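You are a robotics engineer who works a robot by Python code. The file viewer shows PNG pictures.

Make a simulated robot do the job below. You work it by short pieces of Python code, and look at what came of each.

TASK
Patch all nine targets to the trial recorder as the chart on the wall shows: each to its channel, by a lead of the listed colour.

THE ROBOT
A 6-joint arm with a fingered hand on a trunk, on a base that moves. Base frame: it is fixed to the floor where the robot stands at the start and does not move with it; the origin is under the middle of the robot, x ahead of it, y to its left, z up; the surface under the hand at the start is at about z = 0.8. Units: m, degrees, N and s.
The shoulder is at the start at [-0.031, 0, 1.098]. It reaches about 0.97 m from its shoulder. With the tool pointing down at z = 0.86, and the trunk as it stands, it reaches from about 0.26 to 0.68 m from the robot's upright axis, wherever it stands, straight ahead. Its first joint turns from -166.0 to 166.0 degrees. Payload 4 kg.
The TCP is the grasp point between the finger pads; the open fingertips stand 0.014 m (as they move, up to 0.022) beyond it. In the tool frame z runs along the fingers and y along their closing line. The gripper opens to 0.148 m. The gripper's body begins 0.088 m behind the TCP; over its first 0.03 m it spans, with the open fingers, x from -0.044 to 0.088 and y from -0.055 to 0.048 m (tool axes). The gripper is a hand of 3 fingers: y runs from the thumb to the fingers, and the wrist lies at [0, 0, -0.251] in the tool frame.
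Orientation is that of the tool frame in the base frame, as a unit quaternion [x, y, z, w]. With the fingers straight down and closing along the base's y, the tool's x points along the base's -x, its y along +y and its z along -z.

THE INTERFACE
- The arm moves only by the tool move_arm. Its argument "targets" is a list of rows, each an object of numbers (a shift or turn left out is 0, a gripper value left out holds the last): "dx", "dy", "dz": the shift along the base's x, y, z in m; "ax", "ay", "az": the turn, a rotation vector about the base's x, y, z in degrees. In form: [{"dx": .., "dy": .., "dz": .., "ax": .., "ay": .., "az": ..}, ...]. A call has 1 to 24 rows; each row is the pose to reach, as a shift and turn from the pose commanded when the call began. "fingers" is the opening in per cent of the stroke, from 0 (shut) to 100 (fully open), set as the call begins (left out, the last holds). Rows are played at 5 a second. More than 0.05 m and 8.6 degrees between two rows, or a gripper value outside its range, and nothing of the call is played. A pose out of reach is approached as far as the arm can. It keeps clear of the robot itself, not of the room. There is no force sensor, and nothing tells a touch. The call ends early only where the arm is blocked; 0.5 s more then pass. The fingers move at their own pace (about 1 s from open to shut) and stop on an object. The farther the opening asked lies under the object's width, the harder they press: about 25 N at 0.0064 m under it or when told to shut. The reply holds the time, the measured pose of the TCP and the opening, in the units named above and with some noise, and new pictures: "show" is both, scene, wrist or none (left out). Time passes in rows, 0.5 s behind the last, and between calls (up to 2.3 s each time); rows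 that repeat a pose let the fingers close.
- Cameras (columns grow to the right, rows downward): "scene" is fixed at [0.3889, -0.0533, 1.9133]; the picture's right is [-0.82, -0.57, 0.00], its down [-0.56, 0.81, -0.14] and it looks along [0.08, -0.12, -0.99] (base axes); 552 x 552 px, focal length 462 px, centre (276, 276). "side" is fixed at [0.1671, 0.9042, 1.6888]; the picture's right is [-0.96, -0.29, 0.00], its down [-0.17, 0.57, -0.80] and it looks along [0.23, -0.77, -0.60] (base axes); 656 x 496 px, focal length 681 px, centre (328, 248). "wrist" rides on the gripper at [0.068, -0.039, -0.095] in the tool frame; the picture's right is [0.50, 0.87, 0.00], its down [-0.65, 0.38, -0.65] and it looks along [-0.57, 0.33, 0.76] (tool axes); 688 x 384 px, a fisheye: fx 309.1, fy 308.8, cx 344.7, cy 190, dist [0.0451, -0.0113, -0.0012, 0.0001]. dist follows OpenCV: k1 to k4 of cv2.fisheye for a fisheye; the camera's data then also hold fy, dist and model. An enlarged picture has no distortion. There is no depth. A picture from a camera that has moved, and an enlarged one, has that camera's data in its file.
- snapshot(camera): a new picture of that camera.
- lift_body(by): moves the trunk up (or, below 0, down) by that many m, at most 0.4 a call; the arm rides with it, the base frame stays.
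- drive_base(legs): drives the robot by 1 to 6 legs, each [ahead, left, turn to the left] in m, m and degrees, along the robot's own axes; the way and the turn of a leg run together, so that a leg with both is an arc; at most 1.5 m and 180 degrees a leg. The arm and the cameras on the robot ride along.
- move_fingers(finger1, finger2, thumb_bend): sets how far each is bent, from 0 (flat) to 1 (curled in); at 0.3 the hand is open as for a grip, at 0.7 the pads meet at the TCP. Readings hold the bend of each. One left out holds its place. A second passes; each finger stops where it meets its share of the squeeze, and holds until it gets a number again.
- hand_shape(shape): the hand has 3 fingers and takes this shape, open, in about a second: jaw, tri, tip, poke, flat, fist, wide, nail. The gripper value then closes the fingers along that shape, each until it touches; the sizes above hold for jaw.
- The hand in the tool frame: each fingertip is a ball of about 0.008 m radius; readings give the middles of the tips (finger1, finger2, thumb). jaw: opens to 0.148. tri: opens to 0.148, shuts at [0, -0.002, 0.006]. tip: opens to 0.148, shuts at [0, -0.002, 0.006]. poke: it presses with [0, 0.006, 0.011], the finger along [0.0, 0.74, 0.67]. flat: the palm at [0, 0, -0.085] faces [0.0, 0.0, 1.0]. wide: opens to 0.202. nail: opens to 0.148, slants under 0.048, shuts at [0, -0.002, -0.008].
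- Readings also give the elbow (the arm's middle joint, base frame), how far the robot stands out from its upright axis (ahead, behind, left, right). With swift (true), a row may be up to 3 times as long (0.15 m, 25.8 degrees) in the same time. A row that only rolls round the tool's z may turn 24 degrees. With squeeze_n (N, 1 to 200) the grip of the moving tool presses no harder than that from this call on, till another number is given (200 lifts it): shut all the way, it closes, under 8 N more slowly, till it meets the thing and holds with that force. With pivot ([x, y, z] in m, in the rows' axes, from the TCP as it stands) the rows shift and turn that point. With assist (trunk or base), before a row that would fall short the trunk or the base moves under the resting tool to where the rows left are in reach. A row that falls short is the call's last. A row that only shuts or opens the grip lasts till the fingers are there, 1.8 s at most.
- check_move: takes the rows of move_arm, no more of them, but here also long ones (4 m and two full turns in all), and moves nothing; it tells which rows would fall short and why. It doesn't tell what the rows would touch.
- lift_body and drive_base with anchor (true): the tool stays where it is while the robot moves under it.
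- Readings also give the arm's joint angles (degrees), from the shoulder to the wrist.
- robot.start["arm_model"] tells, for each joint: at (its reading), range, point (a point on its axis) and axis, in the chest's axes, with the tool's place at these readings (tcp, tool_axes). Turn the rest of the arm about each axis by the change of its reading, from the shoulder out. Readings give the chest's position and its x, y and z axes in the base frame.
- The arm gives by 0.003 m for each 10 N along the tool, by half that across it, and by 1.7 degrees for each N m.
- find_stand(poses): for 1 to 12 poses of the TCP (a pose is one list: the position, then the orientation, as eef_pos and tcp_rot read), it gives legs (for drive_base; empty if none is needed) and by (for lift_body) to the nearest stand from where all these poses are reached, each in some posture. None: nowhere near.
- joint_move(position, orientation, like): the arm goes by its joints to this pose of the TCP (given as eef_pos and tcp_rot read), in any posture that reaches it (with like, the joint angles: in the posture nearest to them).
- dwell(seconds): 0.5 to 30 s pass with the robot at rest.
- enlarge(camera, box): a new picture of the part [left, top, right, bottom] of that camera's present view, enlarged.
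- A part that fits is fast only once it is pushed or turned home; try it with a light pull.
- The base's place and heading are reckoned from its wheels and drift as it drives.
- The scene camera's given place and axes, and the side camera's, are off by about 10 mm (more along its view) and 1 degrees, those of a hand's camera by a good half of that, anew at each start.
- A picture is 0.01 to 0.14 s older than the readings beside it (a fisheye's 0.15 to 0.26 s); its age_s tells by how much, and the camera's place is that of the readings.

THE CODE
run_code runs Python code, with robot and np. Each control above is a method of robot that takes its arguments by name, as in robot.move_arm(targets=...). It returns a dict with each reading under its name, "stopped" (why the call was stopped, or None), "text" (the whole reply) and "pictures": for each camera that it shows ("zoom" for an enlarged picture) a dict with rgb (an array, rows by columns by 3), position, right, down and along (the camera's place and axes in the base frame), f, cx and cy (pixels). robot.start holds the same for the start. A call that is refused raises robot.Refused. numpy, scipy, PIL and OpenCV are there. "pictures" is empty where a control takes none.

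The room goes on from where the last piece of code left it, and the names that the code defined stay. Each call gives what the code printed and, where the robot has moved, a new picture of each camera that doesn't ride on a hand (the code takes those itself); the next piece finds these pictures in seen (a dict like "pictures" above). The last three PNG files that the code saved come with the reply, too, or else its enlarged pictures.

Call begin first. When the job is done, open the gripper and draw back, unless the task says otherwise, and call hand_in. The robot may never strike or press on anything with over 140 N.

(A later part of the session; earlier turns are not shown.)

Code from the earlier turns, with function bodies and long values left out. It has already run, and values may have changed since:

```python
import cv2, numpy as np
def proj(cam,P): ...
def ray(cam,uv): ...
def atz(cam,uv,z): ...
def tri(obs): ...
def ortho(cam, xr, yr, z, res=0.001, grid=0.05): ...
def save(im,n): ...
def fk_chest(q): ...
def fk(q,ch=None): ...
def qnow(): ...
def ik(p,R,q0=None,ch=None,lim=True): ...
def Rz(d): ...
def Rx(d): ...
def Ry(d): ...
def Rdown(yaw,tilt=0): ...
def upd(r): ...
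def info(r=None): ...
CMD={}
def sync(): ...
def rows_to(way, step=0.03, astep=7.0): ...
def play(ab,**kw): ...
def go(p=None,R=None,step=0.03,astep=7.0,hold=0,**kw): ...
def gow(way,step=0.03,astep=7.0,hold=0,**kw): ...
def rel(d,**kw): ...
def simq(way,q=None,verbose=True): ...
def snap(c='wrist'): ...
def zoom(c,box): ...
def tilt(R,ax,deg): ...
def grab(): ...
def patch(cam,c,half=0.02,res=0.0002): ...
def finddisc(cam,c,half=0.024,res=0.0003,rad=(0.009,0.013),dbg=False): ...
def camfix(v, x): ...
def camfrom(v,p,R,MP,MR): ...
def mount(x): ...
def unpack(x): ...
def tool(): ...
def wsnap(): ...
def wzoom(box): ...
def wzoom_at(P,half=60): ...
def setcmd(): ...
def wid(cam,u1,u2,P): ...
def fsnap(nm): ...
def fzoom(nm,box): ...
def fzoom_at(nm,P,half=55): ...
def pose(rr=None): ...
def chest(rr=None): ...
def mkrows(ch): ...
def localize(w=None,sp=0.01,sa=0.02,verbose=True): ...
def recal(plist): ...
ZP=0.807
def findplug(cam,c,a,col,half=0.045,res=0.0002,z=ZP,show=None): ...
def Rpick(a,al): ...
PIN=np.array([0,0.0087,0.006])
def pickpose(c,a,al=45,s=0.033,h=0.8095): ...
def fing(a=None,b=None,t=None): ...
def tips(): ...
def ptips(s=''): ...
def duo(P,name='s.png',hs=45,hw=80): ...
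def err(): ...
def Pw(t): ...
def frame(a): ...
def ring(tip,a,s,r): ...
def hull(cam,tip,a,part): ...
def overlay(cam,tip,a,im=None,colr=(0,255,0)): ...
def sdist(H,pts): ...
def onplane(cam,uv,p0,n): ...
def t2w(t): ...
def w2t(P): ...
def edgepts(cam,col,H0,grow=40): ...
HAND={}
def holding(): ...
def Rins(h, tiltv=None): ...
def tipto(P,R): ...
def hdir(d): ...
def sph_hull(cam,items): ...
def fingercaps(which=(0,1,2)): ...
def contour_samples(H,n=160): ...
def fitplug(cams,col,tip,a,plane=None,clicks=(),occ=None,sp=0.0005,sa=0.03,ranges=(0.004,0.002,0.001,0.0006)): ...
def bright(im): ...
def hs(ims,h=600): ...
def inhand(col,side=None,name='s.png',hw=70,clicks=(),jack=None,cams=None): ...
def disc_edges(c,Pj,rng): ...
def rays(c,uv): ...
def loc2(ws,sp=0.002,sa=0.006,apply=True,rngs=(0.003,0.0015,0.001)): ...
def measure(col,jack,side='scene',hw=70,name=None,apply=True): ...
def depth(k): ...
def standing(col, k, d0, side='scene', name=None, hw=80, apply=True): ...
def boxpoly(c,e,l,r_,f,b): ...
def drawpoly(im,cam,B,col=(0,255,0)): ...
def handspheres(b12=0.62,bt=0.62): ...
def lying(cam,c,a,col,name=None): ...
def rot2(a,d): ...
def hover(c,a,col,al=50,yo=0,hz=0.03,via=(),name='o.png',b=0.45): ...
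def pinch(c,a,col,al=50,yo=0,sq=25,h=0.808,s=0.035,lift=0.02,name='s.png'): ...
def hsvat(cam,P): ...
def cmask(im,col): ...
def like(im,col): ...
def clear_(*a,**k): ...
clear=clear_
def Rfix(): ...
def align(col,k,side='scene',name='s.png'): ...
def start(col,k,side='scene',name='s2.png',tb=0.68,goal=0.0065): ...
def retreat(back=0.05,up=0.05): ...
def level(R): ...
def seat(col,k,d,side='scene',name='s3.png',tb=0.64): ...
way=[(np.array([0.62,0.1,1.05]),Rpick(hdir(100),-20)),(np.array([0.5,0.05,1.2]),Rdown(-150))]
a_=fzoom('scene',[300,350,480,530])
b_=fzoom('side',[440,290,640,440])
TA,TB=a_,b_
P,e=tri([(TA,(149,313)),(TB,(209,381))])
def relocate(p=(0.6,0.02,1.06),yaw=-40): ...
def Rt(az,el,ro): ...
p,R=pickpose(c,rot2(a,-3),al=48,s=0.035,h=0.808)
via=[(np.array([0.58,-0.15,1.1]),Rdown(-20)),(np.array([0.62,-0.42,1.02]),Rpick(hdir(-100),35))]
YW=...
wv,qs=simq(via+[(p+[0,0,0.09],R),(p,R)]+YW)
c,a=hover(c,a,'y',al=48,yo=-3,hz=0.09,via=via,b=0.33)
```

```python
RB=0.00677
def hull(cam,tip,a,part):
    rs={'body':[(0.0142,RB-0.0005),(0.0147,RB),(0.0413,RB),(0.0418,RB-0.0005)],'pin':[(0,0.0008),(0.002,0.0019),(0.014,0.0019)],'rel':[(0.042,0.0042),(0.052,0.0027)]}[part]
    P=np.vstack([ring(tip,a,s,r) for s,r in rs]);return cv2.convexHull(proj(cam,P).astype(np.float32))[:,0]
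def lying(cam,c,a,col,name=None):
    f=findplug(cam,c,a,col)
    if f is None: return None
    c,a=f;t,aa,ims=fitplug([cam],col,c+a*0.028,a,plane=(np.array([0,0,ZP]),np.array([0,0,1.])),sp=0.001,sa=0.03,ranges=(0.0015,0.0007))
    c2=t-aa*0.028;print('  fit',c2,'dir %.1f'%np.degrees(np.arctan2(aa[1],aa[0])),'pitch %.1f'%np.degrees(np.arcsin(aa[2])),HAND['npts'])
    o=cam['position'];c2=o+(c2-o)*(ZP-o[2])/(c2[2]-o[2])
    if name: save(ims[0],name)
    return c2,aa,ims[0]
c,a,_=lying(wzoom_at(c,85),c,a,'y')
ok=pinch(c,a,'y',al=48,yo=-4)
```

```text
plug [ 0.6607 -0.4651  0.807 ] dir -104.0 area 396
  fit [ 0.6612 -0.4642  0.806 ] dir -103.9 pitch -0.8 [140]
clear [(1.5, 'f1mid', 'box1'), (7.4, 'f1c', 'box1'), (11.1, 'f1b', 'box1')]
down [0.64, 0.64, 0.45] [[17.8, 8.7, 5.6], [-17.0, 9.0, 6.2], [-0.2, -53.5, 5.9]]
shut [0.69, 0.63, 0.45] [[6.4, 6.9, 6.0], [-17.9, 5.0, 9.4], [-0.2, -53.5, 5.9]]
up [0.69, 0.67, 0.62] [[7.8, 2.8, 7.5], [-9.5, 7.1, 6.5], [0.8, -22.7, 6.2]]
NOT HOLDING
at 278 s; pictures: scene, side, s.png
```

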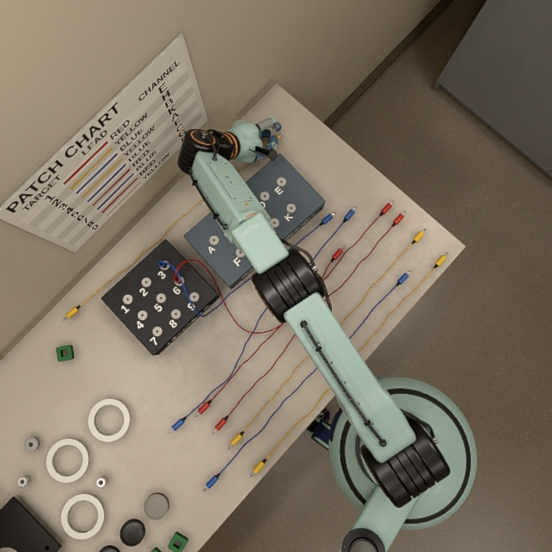

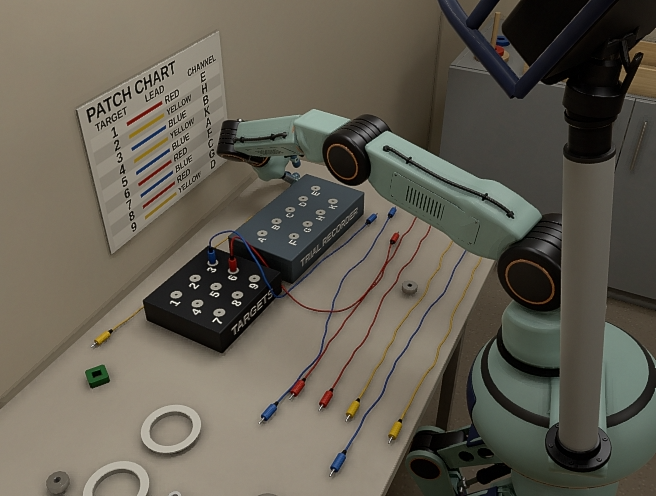

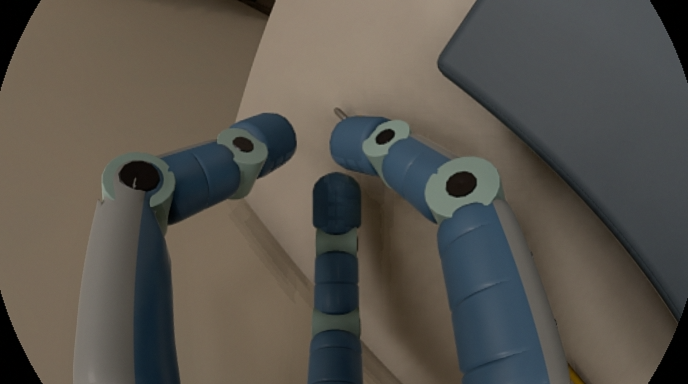

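```python
rel((0,0,0.07),step=0.015,hold=1);fing(0.35,0.35,0.45);go(hold=2)
c,a,_=lying(wzoom_at(c,85),c,a,'y','o.png')
loc2([wsnap()],apply=False);print(err())
def pinch(c,a,col,al=50,yo=0,sq=25,h=0.8085,s=0.035,lift=0.02,name='s.png'):
    c=np.array([c[0],c[1],ZP]);a=rot2(a,0);R=Rpick(rot2(a,yo),al);P=c-a*(s-0.028);P[2]=h;p=P-R@PIN
    print('clear',clear(p,R,0.62,0.45))
    fing(0.62,0.62)
    gow([(p+[0,0,0.02],R)],step=0.015,squeeze_n=sq);go(p+[0,0,0.003],R,step=0.006,hold=1)
    fing(0.645,0.645);ptips('pre');go(p,R,hold=2);ptips('down');print(err())
    for b in (0.665,0.68,0.7): fing(b,b);ptips(str(b))
    HAND['tip']=w2t(P*[1,1,0]+[0,0,ZP]+rot2(a,yo*0.5)*s);HAND['a']=R.T@rot2(a,yo*0.5)
    rel((0,0,lift),step=0.005,hold=3);fing(t=0.62);ptips('up')
    if not holding(): print('NOT HOLDING');save(wsnap()['rgb'],name);return False
    inhand(col,None,name);return True
dd=np.degrees(np.arctan2(a[1],a[0]))
for yo in [0,-2,-4]:
    p,R=pickpose(c,rot2(a,yo),al=48,s=0.035,h=0.808);print(yo,clear(p,R,0.62,0.45))
```

```text
plug [ 0.6537 -0.4677  0.807 ] dir -105.0 area 389
  fit [ 0.6545 -0.4674  0.8046] dir -105.1 pitch 0.0 [131]
loc2 E inl 34/35 [-0.04 -0.71 -0.23] [-0.02 -0.01  0.03]
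(array([-1.8,  0.2,  0.7]), array([-0.01,  0.19, -0.03]))
0 [(-6.9, 'f1mid', 'box1'), (-1.4, 'f1c', 'box1'), (2.6, 'f1d', 'box1')]
-2 [(-5.0, 'f1mid', 'box1'), (0.8, 'f1c', 'box1'), (4.8, 'f1b', 'box1')]
-4 [(-3.1, 'f1mid', 'box1'), (3.1, 'f1c', 'box1'), (6.3, 'f1b', 'box1')]
at 282 s; pictures: scene, side, o.png
```

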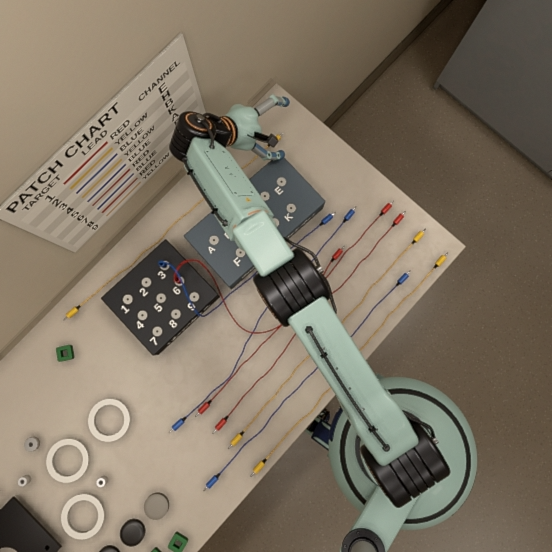

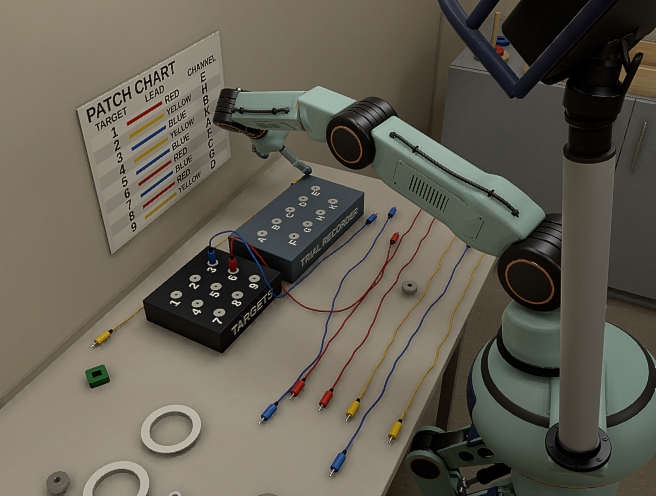

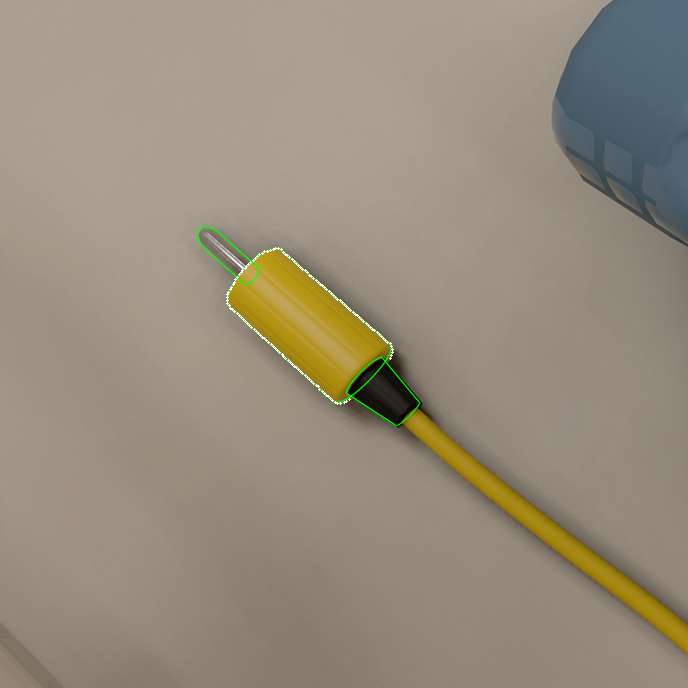

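```python
def pinch(c,a,col,al=50,yo=0,sq=25,h=0.8085,s=0.035,lift=0.02,name='s.png',b0=0.62):
    c=np.array([c[0],c[1],ZP]);a=rot2(a,0);R=Rpick(rot2(a,yo),al);P=c-a*(s-0.028);P[2]=h;p=P-R@PIN
    print('clear',clear(p,R,b0,0.45))
    fing(b0,b0)
    gow([(p+[0,0,max(0.02,CMD['p'][2]-p[2])],R),(p+[0,0,0.02],R)],step=0.015,squeeze_n=sq);go(p+[0,0,0.003],R,step=0.006,hold=1)
    fing(0.645,0.645);ptips('pre');go(p,R,hold=2);ptips('down');print(err())
    for b in (0.665,0.68,0.7): fing(b,b);ptips(str(b))
    HAND['tip']=w2t(P*[1,1,0]+[0,0,ZP]+rot2(a,yo*0.5)*s);HAND['a']=R.T@rot2(a,yo*0.5)
    rel((0,0,lift),step=0.005,hold=3);fing(t=0.62);ptips('up')
    if not holding(): print('NOT HOLDING');save(wsnap()['rgb'],name);return False
    inhand(col,None,name);return True
p,R=pickpose(c,rot2(a,-7),al=48,s=0.035,h=0.808);print(clear(p,R,0.63,0.45,n=4));wv,_=simq([(p+[0,0,0.09],R),(p,R)])
if wv<1: ok=pinch(c,a,'y',al=48,yo=-7,b0=0.63)
```

```text
[(0.8, 'f1mid', 'box1'), (5.0, 'wr3', 'wall'), (7.1, 'f1c', 'box1'), (9.6, 'f1b', 'box1')]
simq worst 0.0 end [ 24.  69.  31. -46.  74. -76.] min [ 24.  62.  31. -46.  74. -82.] max [ 24.  69.  33. -45.  79. -76.]
clear [(-0.1, 'f1mid', 'box1'), (5.9, 'wr3', 'wall'), (6.2, 'f1c', 'box1')]
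pre [0.64, 0.64, 0.45] [[16.4, 10.1, 6.3], [-15.6, 10.2, 5.4], [0.6, -53.3, 6.7]]
down [0.64, 0.64, 0.45] [[15.8, 10.5, 5.3], [-17.0, 8.9, 5.1], [0.6, -53.3, 6.7]]
(array([-1. , -0.1,  0.2]), array([-0.12, -0.02, -0.12]))
0.665 [0.68, 0.65, 0.45] [[10.9, 8.3, 4.2], [-15.6, 9.7, 4.3], [0.6, -53.3, 6.7]]
0.68 [0.65, 0.65, 0.45] [[11.4, 9.8, 8.5], [-12.5, 9.6, 8.0], [0.6, -53.3, 6.7]]
0.7 [0.67, 0.67, 0.45] [[13.0, 2.8, 7.6], [-11.2, 2.8, 7.3], [0.6, -53.3, 6.7]]
up [0.68, 0.69, 0.62] [[13.5, -3.3, 7.9], [-10.3, -2.6, 8.2], [-0.5, -22.5, 5.9]]
inhand tip [  1.6 -20.4  26.2] alpha 35.1 skew -0.1 s 24.7 beyond 4.8 halfgap 11.9 n [27]
at 293 s; pictures: scene, side, s.png
```

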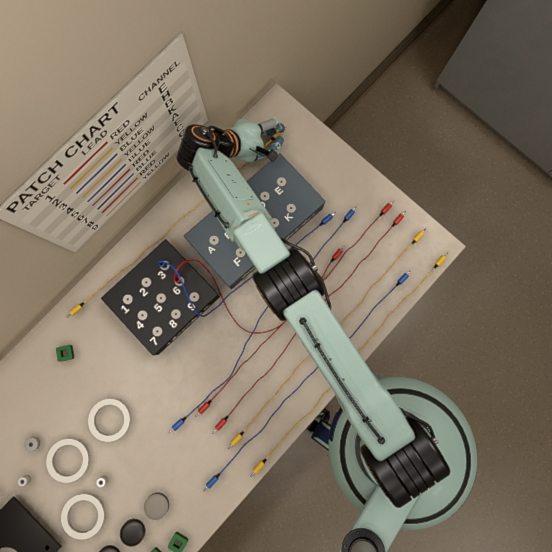

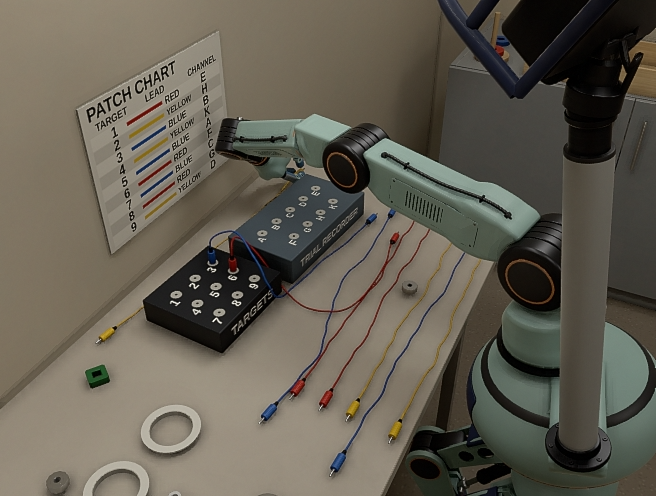

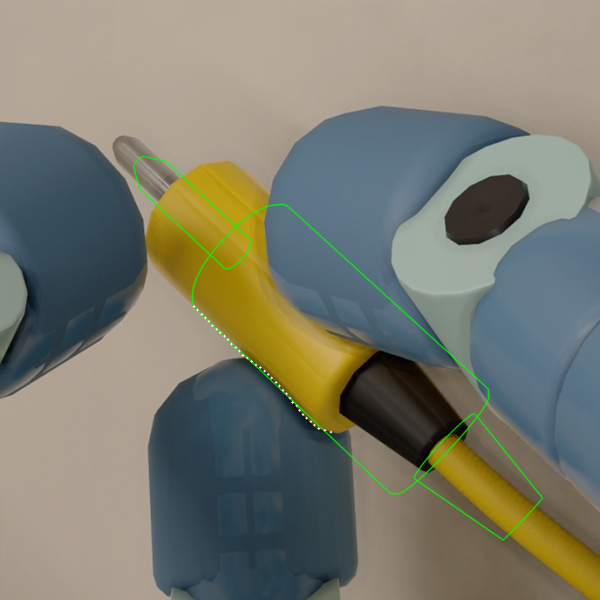

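```python
def reinit(col,als=(38,45,52,58),ss=(0.035,),name='s.png',side=None):
    T=tips();pc=(T[0]+T[1])/2;mid=t2w(pc+[0,-0.006,0.012]);cams=[wzoom_at(mid,75)];best=None
    if side: cams.append(fzoom_at(side,mid,55 if side=='side' else 46))
    import io,contextlib
    for al in als:
      for s_ in ss:
        A=np.array([0,-np.cos(np.radians(al)),np.sin(np.radians(al))]);n=np.array([0,A[2],-A[1]])
        HAND['tip']=pc+0.003*n+s_*A;HAND['a']=A
        with contextlib.redirect_stdout(io.StringIO()): inhand(col,name=None,cams=cams)
        if best is None or sum(HAND['npts'])>best[0]: best=(sum(HAND['npts']),HAND['tip'].copy(),HAND['a'].copy())
    HAND['tip'],HAND['a']=best[1:];return inhand(col,name=name,cams=cams)
go(hold=3);ptips();reinit('y');
```

```text
[0.68, 0.69, 0.62] [[13.3, -4.0, 7.7], [-10.3, -2.6, 8.2], [-0.5, -22.5, 5.9]]
inhand tip [ -2.  -24.5  36.1] alpha 45.7 skew -6.1 s 35.2 beyond 4.4 halfgap 11.8 n [56]
at 294 s; pictures: scene, side, s.png
```

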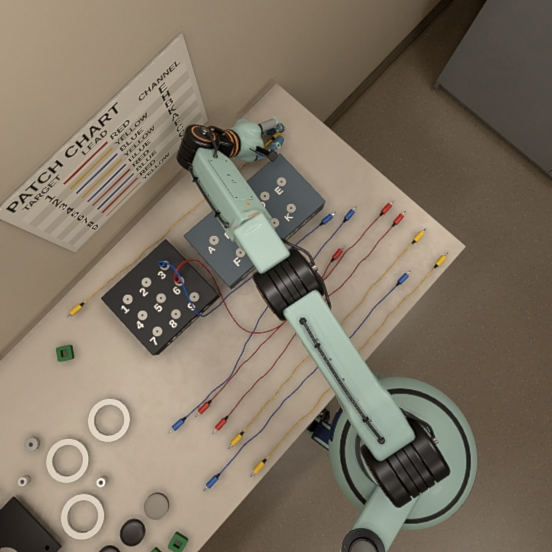

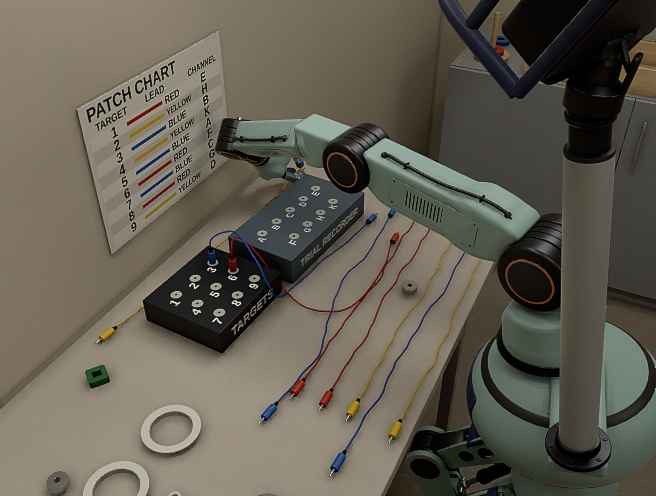

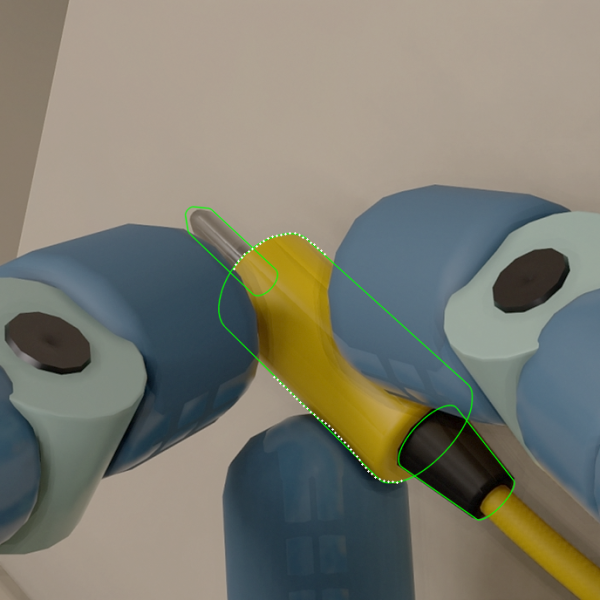

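```python
def Rlay(a):
    a=rot2(a,0);A=HAND['a'];b=np.array([0,A[2],-A[1]]);b=b-(b@A)*A;b/=np.linalg.norm(b);dn=np.array([0,0,-1.])
    return np.c_[a,dn,np.cross(a,dn)]@np.c_[A,b,np.cross(A,b)].T
def putdown(c,a,hz=0.02,up=0.05,step=0.012):
    a=rot2(a,0);R=Rlay(a);t=np.array([c[0],c[1],ZP])+a*0.028;p=tipto(t,R)
    print('clear',clear(p,R,0.62,0.6));wv,_=simq([(p+[0,0,hz],R),(p,R)])
    if wv>1: raise RuntimeError('unreachable')
    gow([(p+[0,0,hz],R)],step=step,astep=4);go(p+[0,0,0.0015],R,step=0.005,hold=2)
    fing(0.63,0.63,0.5);rel((0,0,0.004),hold=0);fing(0.61,0.61);rel((0,0,up),step=0.012,hold=1)
putdown((0.652,-0.515),hdir(-100),hz=0.015,up=0.075)
c,a=hover((0.652,-0.515),hdir(-100),'y',al=53,hz=0.08,b=0.36)
```

```text
clear [(9.5, 'f1mid', 'box1'), (11.6, 'f1c', 'box1'), (15.5, 'f1d', 'box1')]
simq worst 0.0 end [ 28.  70.  31. -44.  67. -84.] min [ 26.  67.  31. -45.  67. -85.] max [ 28.  70.  33. -44.  71. -81.]
simq worst 0.0 end [ 27.  64.  47. -57.  58. -75.] min [ 27.  56.  47. -57.  58. -80.] max [ 27.  64.  48. -54.  61. -75.]
clear hover [(27.0, 'f1mid', 'box1'), (28.2, 'f1b', 'box1'), (33.0, 'f2a', 'wall')] down [(6.2, 'f1base', 'box1'), (6.8, 'f1d', 'box1'), (9.2, 'f1c', 'box1')]
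plug [ 0.6527 -0.5164  0.807 ] dir -99.5 area 405
  fit [ 0.653  -0.515   0.8065] dir -99.4 pitch -0.3 [140]
at 304 s; pictures: scene, side, o.png
```

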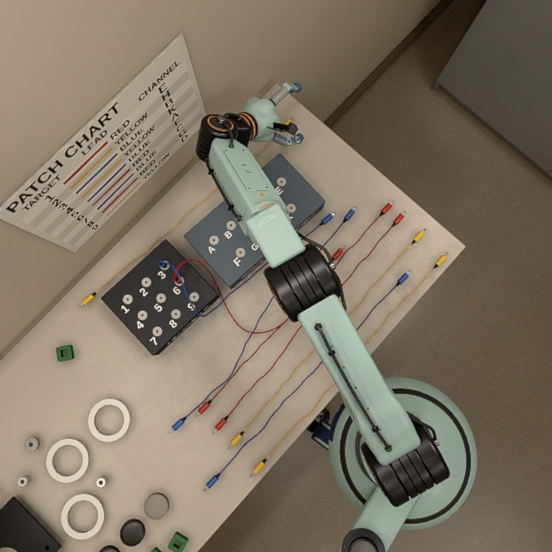

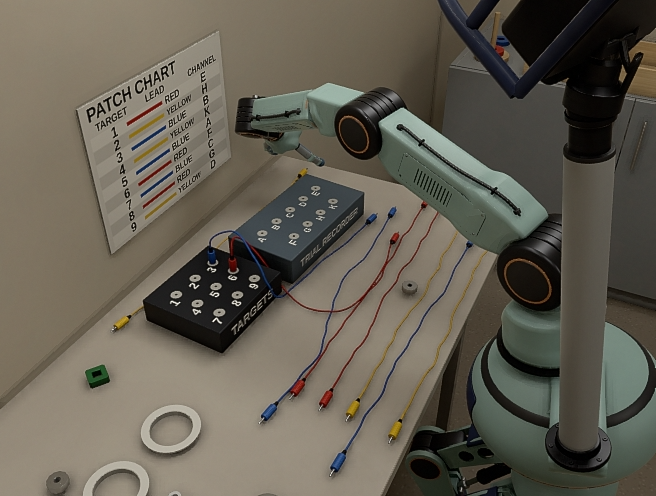

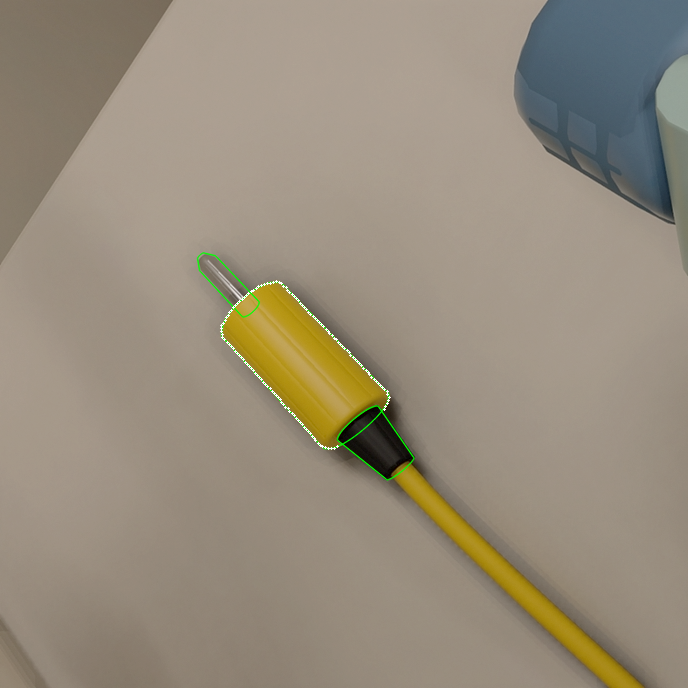

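```python
def pinch(c,a,col,al=50,yo=0,sq=25,h=0.8085,s=0.035,lift=0.02,name='s.png',b0=0.62,bs=(0.665,0.683)):
    c=np.array([c[0],c[1],ZP]);a=rot2(a,0);R=Rpick(rot2(a,yo),al);P=c-a*(s-0.028);P[2]=h;p=P-R@PIN
    print('clear',clear(p,R,b0,0.45))
    fing(b0,b0)
    gow([(p+[0,0,max(0.02,CMD['p'][2]-p[2])],R),(p+[0,0,0.02],R)],step=0.015,squeeze_n=sq);go(p+[0,0,0.003],R,step=0.006,hold=1)
    fing(0.645,0.645);go(p,R,hold=2);ptips('down')
    for b in bs: fing(b,b);ptips(str(b))
    rel((0,0,lift),step=0.005,hold=3);fing(t=0.61);ptips('up')
    if not holding(): print('NOT HOLDING');save(wsnap()['rgb'],name);return False
    reinit(col,als=(al-4,al+1),ss=(s,),name=name);return True
ok=pinch(c,a,'y',al=52,yo=-1)
```

```text
clear [(7.6, 'f1base', 'box1'), (7.9, 'f1d', 'box1'), (9.8, 'f1c', 'box1')]
down [0.64, 0.64, 0.45] [[16.8, 8.8, 6.4], [-15.5, 8.8, 5.3], [0.6, -54.1, 6.6]]
0.665 [0.69, 0.63, 0.45] [[9.2, 8.3, 5.4], [-18.8, 9.9, 5.7], [0.6, -54.1, 6.6]]
0.683 [0.66, 0.66, 0.45] [[13.7, 7.2, 6.9], [-13.1, 5.8, 8.0], [0.6, -54.1, 6.6]]
up [0.69, 0.68, 0.6] [[8.7, 4.5, 4.9], [-8.9, 5.0, 6.6], [0.1, -24.8, 5.9]]
NOT HOLDING
at 314 s; pictures: scene, side, s.png
```

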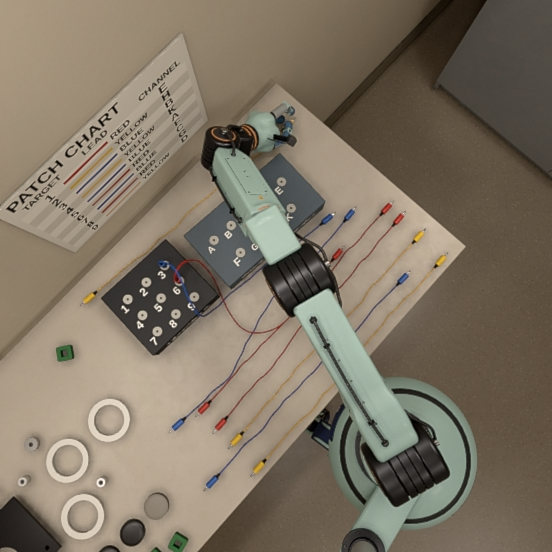

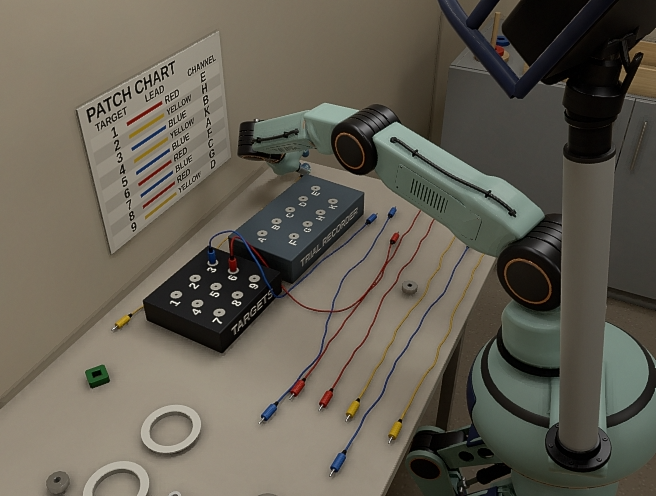

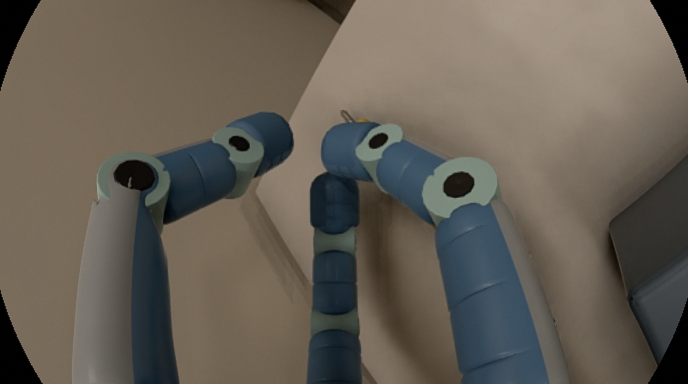

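```python
rel((0,0,0.05),step=0.015,hold=1);fing(0.4,0.4,0.45);go(hold=2)
c,a,_=lying(wzoom_at(c,85),c,a,'y','o.png')
al=50;R=Rpick(rot2(a,0),al);P=c-rot2(a,0)*0.007;P[2]=0.8085;p=P-R@PIN;print(clear(p,R,0.62,0.45))
fing(0.62,0.62);gow([(p+[0,0,0.05],R),(p+[0,0,0.02],R)],step=0.015);go(p+[0,0,0.004],R,step=0.006,hold=1);fing(0.64,0.64)
def ftrack(z0,z1,P):
    uv=proj(z0,t2w(P))[0] if False else P
    u,v=int(uv[0]),int(uv[1]);g0=cv2.cvtColor(z0['rgb'],cv2.COLOR_RGB2GRAY);g1=cv2.cvtColor(z1['rgb'],cv2.COLOR_RGB2GRAY)
    m=cv2.matchTemplate(g1[v-60:v+60,u-60:u+60],g0[v-35:v+35,u-35:u+35],cv2.TM_CCOEFF_NORMED);j=np.unravel_index(m.argmax(),m.shape);return j[1]-25,j[0]-25
BOXW=[270,80,430,240];Z=[]
for dz in [0.003,0.002,0.001,0,-0.001,-0.002]:
    go(p+[0,0,dz],R,hold=3);z=wzoom(BOXW);Z.append(z)
    g=cv2.cvtColor(z['rgb'],cv2.COLOR_RGB2HSV);m=((g[...,0]>90)&(g[...,0]<112)&(g[...,1]>60)).astype(np.uint8)
    col_=m[520:600,:450];xs=np.nonzero(col_.mean(0)>0.9)[0];top=np.nonzero(m[:300,560:620].mean(1)>0.9)[0]
    print(dz,'f2 left edge',xs.min() if len(xs) else None,'f1 top',top.min() if len(top) else None,(tips()[:2]*1000).round(1).tolist(),err()[0])
save(hs([Z[0]['rgb'],Z[-1]['rgb']]),'s.png')
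```

```text
plug [ 0.6472 -0.5199  0.807 ] dir -100.7 area 406
  fit [ 0.6475 -0.5184  0.8067] dir -100.9 pitch 0.5 [140]
[(4.8, 'f1base', 'box1'), (6.6, 'f1d', 'box1'), (11.5, 'f1c', 'box1')]
0.003 f2 left edge 187 f1 top 169 [[17.2, 9.7, 5.8], [-16.1, 9.4, 6.6]] [-1.8 -0.1  1.4]
0.002 f2 left edge 188 f1 top 169 [[17.2, 9.7, 5.8], [-16.1, 9.4, 6.6]] [-1.2 -0.6 -0.1]
0.001 f2 left edge 187 f1 top 169 [[17.2, 9.7, 5.8], [-16.1, 9.4, 6.6]] [-0.6  0.9 -0. ]
0 f2 left edge 187 f1 top 169 [[16.9, 9.0, 5.4], [-16.1, 9.4, 6.6]] [-0.9  0.5  1. ]
-0.001 f2 left edge 190 f1 top 176 [[15.5, 10.1, 5.4], [-17.1, 10.2, 4.9]] [-1.   0.6  2.2]
-0.002 f2 left edge 176 f1 top 178 [[16.5, 9.0, 5.2], [-16.3, 9.5, 6.5]] [-0.6  0.9  2.8]
at 328 s; pictures: scene, side, o.png, s.png
```

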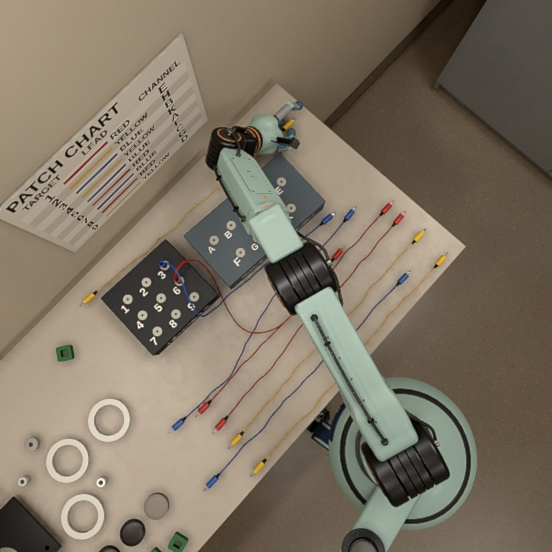

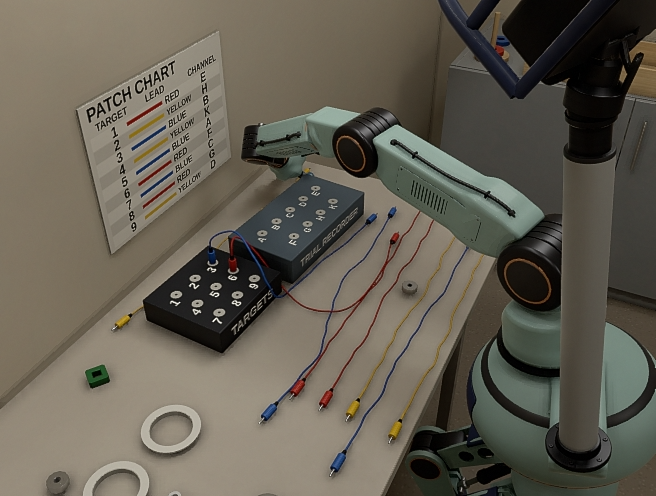

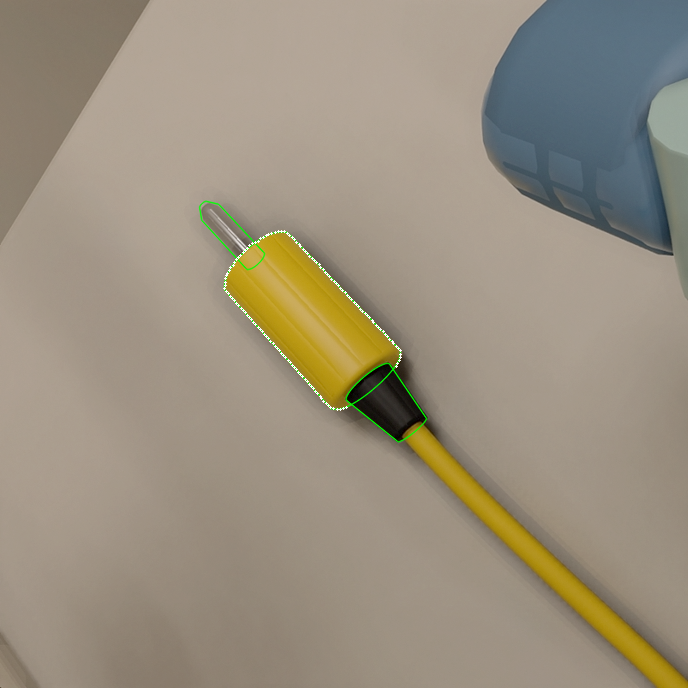

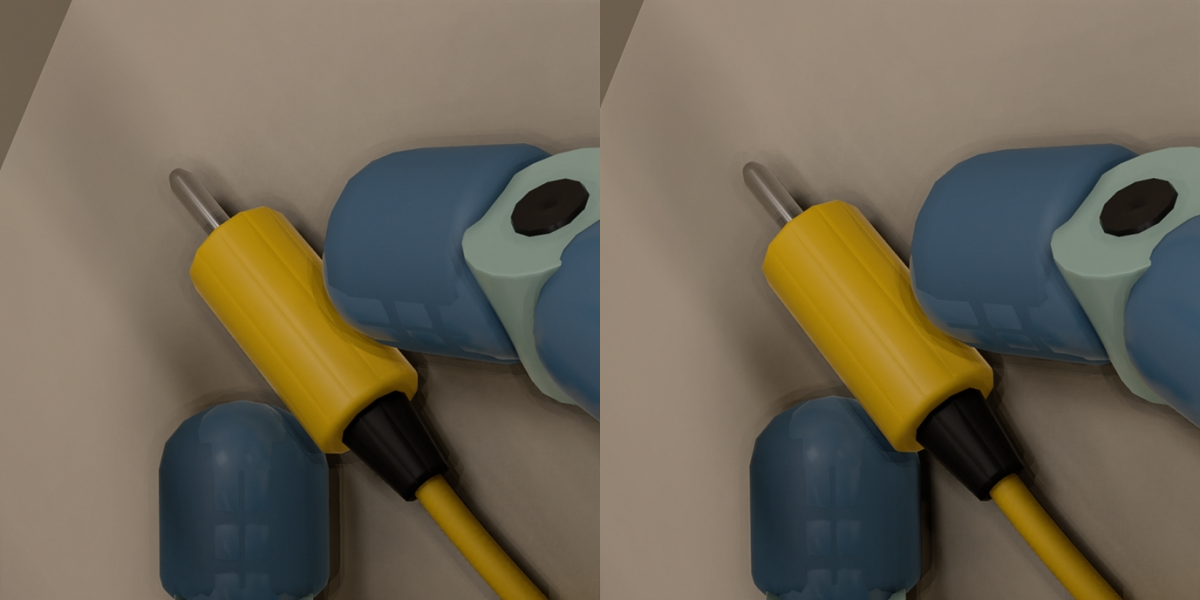

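```python
go(p+[0,0,0.002],R,hold=1);p=p+rot2(a,0)*0.003;go(p+[0,0,0.002],R,hold=1);go(p+[0,0,-0.0003],R,hold=2);ims=[wzoom(BOXW)['rgb']];ptips()
fing(0.7,0.7);ptips('shut');ims.append(wzoom(BOXW)['rgb'])
for i in range(3): upd(robot.dwell(seconds=0.5));ptips('dwell')
ims.append(wzoom(BOXW)['rgb'])
for i in range(3): rel((0,0,0.002),hold=1);ptips('lift')
ims.append(wzoom(BOXW)['rgb'])
save(hs(ims,380),'s2.png')
if holding(): reinit('y',als=(46,51),ss=(0.032,))
```

```text
[0.64, 0.64, 0.45] [[15.6, 8.7, 7.0], [-16.0, 9.2, 5.6], [-0.5, -54.8, 5.8]]
shut [0.64, 0.68, 0.45] [[15.6, 6.0, 10.0], [-10.2, 2.6, 8.4], [-0.5, -54.8, 5.8]]
dwell [0.64, 0.68, 0.45] [[15.6, 6.0, 10.0], [-10.2, 2.6, 8.4], [-0.5, -54.8, 5.8]]
dwell [0.64, 0.68, 0.45] [[15.6, 6.0, 10.0], [-10.2, 2.6, 8.4], [-0.5, -54.8, 5.8]]
dwell [0.64, 0.68, 0.45] [[15.6, 6.0, 10.0], [-10.2, 2.6, 8.4], [-0.5, -54.8, 5.8]]
lift [0.64, 0.68, 0.45] [[15.6, 6.0, 10.0], [-9.6, 4.5, 8.2], [-0.5, -54.8, 5.8]]
lift [0.64, 0.68, 0.45] [[15.6, 6.0, 10.0], [-9.6, 4.5, 8.2], [-0.5, -54.8, 5.8]]
lift [0.64, 0.68, 0.45] [[15.6, 6.0, 10.0], [-9.6, 4.5, 8.2], [-0.5, -54.8, 5.8]]
inhand tip [  3.3 -12.6  34.3] alpha 50.6 skew 0.8 s 30.8 beyond 2.2 halfgap 12.6 n [88]
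at 335 s; pictures: scene, side, s2.png, s.png
```

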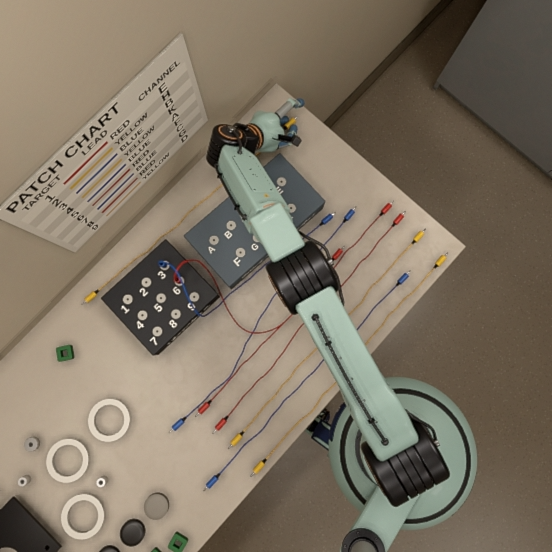

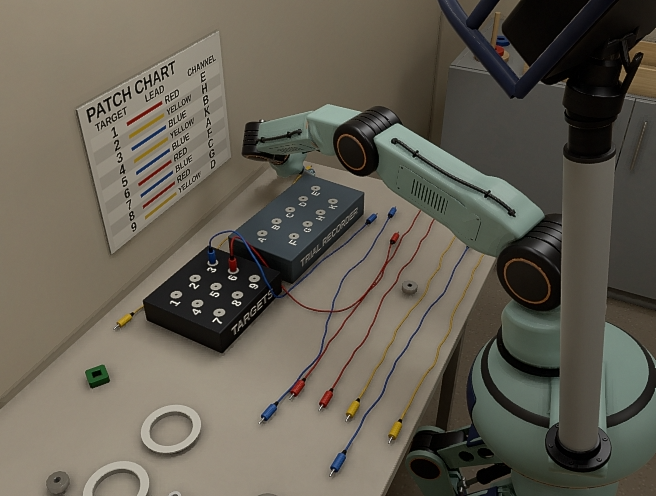

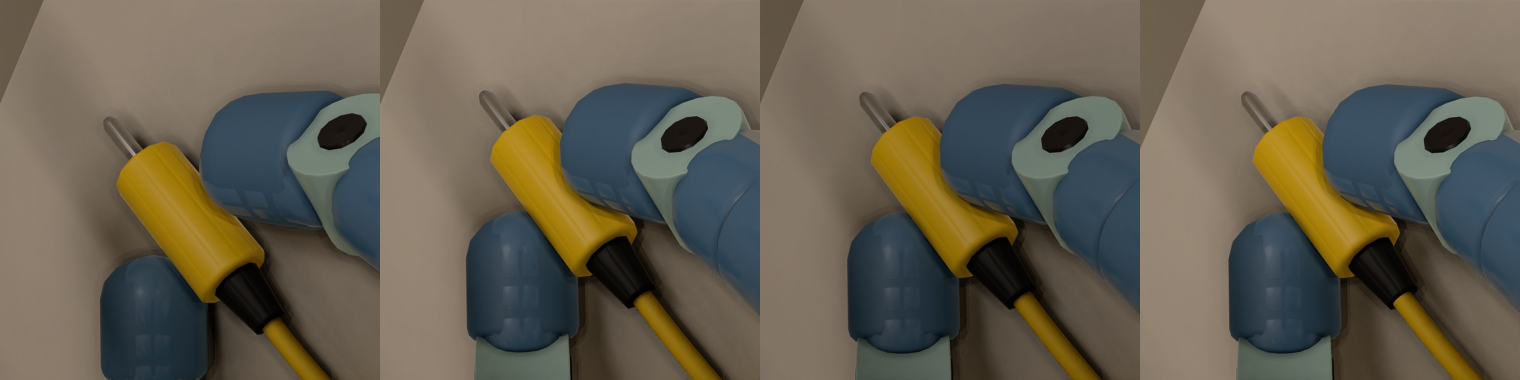

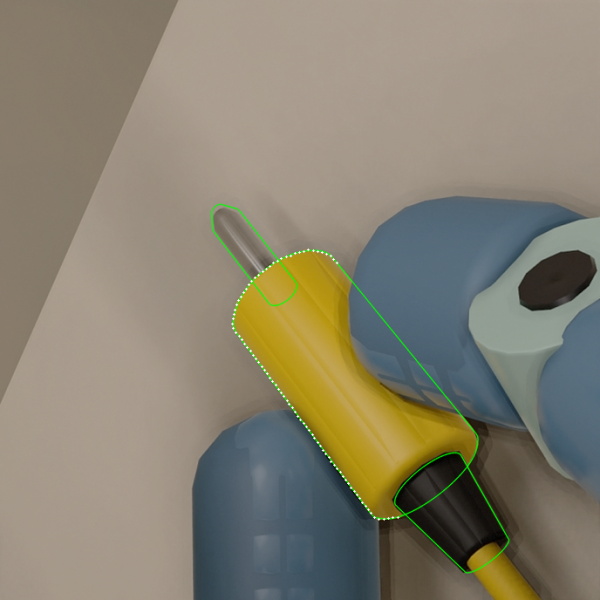

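```python
rel((0,0,0.03),step=0.006);fing(t=0.64)
R=CMD['R']
YW=[(np.array([0.65,-0.51,0.95]),R),(np.array([0.67,-0.51,1.15]),Rt(-70,-25,0)),(np.array([0.68,-0.52,1.40]),Rt(-55,-3,0))]
wv,qs=simq(YW+[(np.array([0.68,-0.52,1.5]),Rt(-50,8,0))]);print([clear(*w,0.66,0.62,n=1) for w in YW])
gow(YW,step=0.012,astep=3,hold=3);ptips();save(wsnap()['rgb'],'w.png')
```

```text
simq worst 0.0 end [  42.   24.   41.  -43.   13. -131.] min [  29.   21.   41.  -66.   13. -131.] max [ 42.  58.  69. -43.  65. -83.]
[[(38.5, 'wr3', 'wall')], [(62.0, 'f2mid', 'wall')], [(53.4, 'f2tip', 'wall')]]
 [0.64, 0.68, 0.64] [[15.8, 7.4, 9.4], [-9.6, 4.5, 8.2], [-0.6, -19.0, 5.6]]
at 348 s; pictures: scene, side, w.png
```

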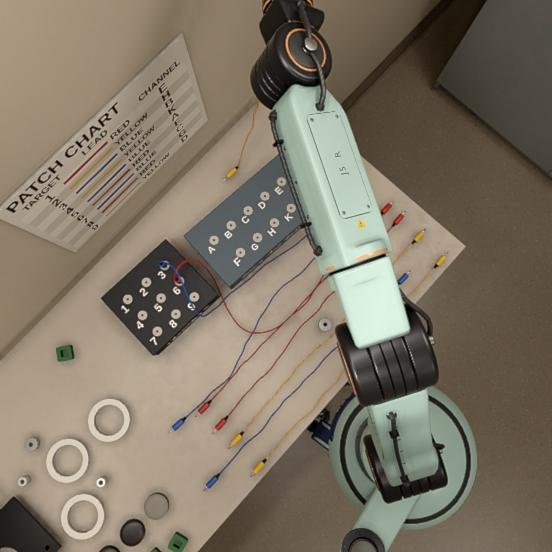

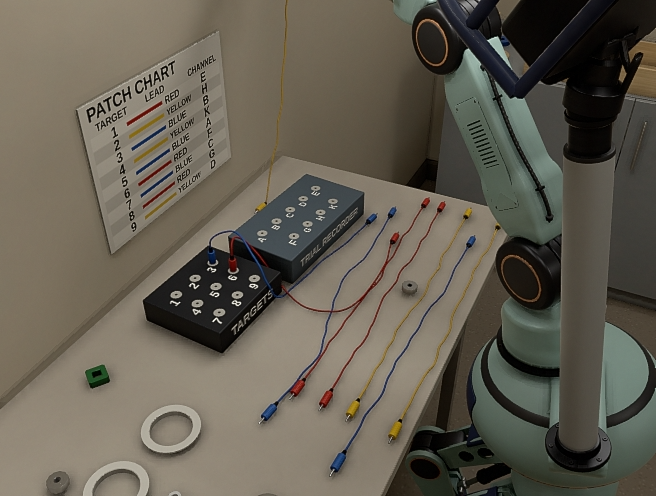

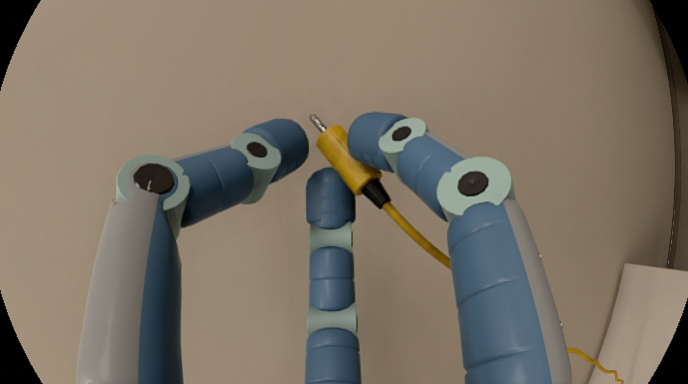

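```python
W=[(np.array([0.685,-0.525,1.49]),Rt(-55,5,0))]
W2=[(np.array([0.66,-0.50,1.45]),Rt(-50,-5,45)),(np.array([0.65,-0.44,1.38]),Rt(-42,-28,100)),(np.array([0.63,-0.35,1.29]),Rt(-36,-55,180)),(np.array([0.70,-0.19,1.16]),Rt(-38,-58,195)),(np.array([0.755,-0.04,1.04]),Rt(-45,-54,180))]
wv,qs=simq(W+W2);print(qs[::4].round());print([clear(*w,0.66,0.62,n=1) for w in W+W2])
gow(W,step=0.006,astep=2,hold=5);upd(robot.dwell(seconds=2))
s_=fsnap('scene');d_=fsnap('side');save(hs([fzoom('scene',[190,80,330,220])['rgb'],fzoom('side',[200,90,360,211])['rgb']],500),'s.png')
```

```text
simq worst 0.0 end [ -7.  24.  75. -37.  52.  70.] min [  -7.   12.   32.  -53.   20. -134.] max [42. 29. 76.  6. 72. 70.]
[[  39.   23.   49.  -53.   20. -122.]
 [  40.   24.   40.  -37.   23. -120.]
 [  41.   17.   50.  -19.   26. -101.]
 [  42.   16.   49.   -1.   42.  -81.]
 [  38.   16.   48.   -3.   57.  -42.]
 [  37.   17.   46.    3.   71.   -7.]
 [  25.   12.   64.   -4.   62.   22.]
 [   9.   14.   74.  -18.   54.   50.]
 [  -7.   24.   75.  -37.   52.   70.]]
[[(46.9, 'f2tip', 'wall')], [(75.5, 'f2tip', 'wall')], [(97.1, 'f2tip', 'wall')], [(126.5, 'f1mid', 'wall')], [(77.9, 'f1mid', 'wall')], [(51.6, 'f1mid', 'wall')]]
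at 356 s; pictures: scene, side, s.png
```

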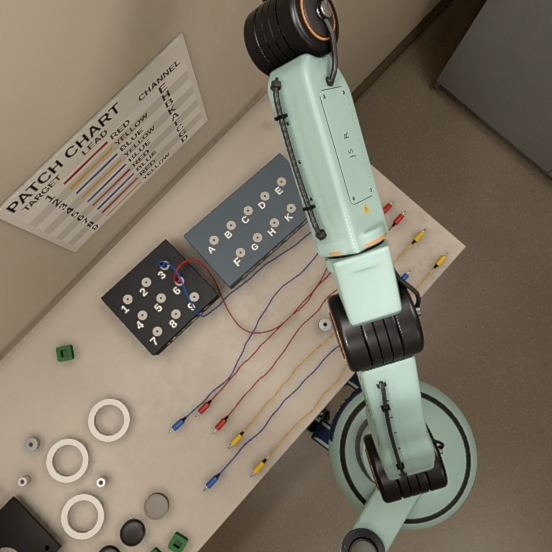

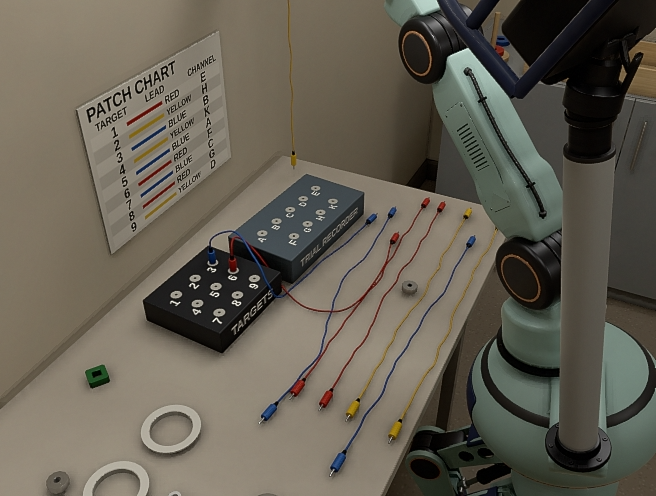

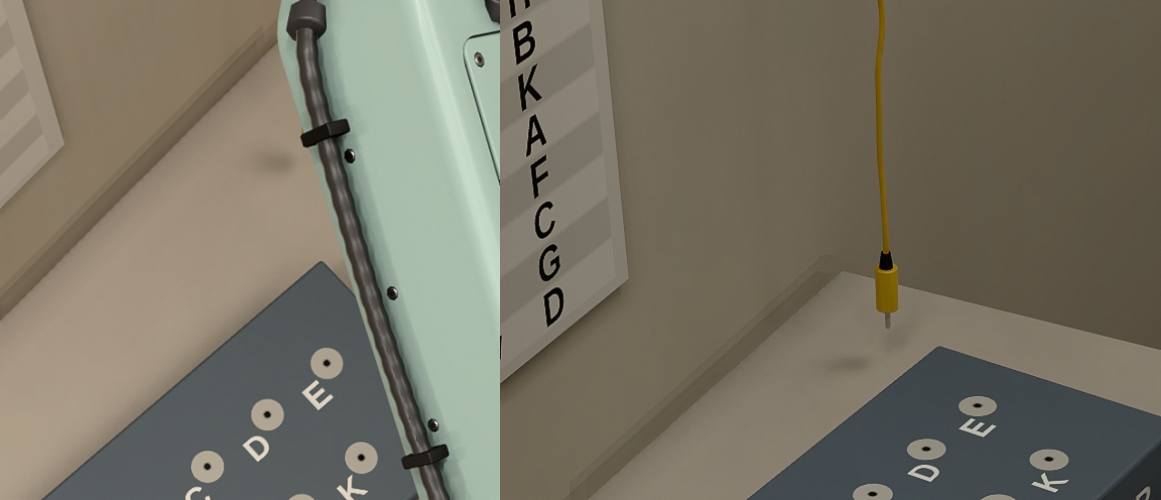

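```python
Wa=[(np.array([0.685,-0.53,1.452]),Rt(-55,2,10)),(np.array([0.675,-0.44,1.41]),Rt(-47,-10,50))]
simq(Wa);gow(Wa,step=0.008,astep=3,hold=2)
i1=fzoom('side',[200,90,360,211])['rgb']
Wb=[(np.array([0.66,-0.40,1.35]),Rt(-42,-30,110)),(np.array([0.64,-0.33,1.27]),Rt(-36,-55,180))]
gow(Wb,step=0.012,astep=4,hold=2);ptips()
i2=fzoom('side',[200,90,360,211])['rgb'];save(hs([i1,i2],450),'s.png');save(wsnap()['rgb'],'w.png')
```

```text
simq worst 0.0 end [ 37.  12.  62. -28.  21. -96.] min [  37.   12.   37.  -49.   21. -125.] max [ 40.  27.  62. -28.  22. -96.]
 [0.68, 0.71, 0.64] [[9.2, 6.4, 6.7], [-4.2, 4.0, 5.7], [-0.6, -19.0, 5.6]]
at 369 s; pictures: scene, side, s.png, w.png
```

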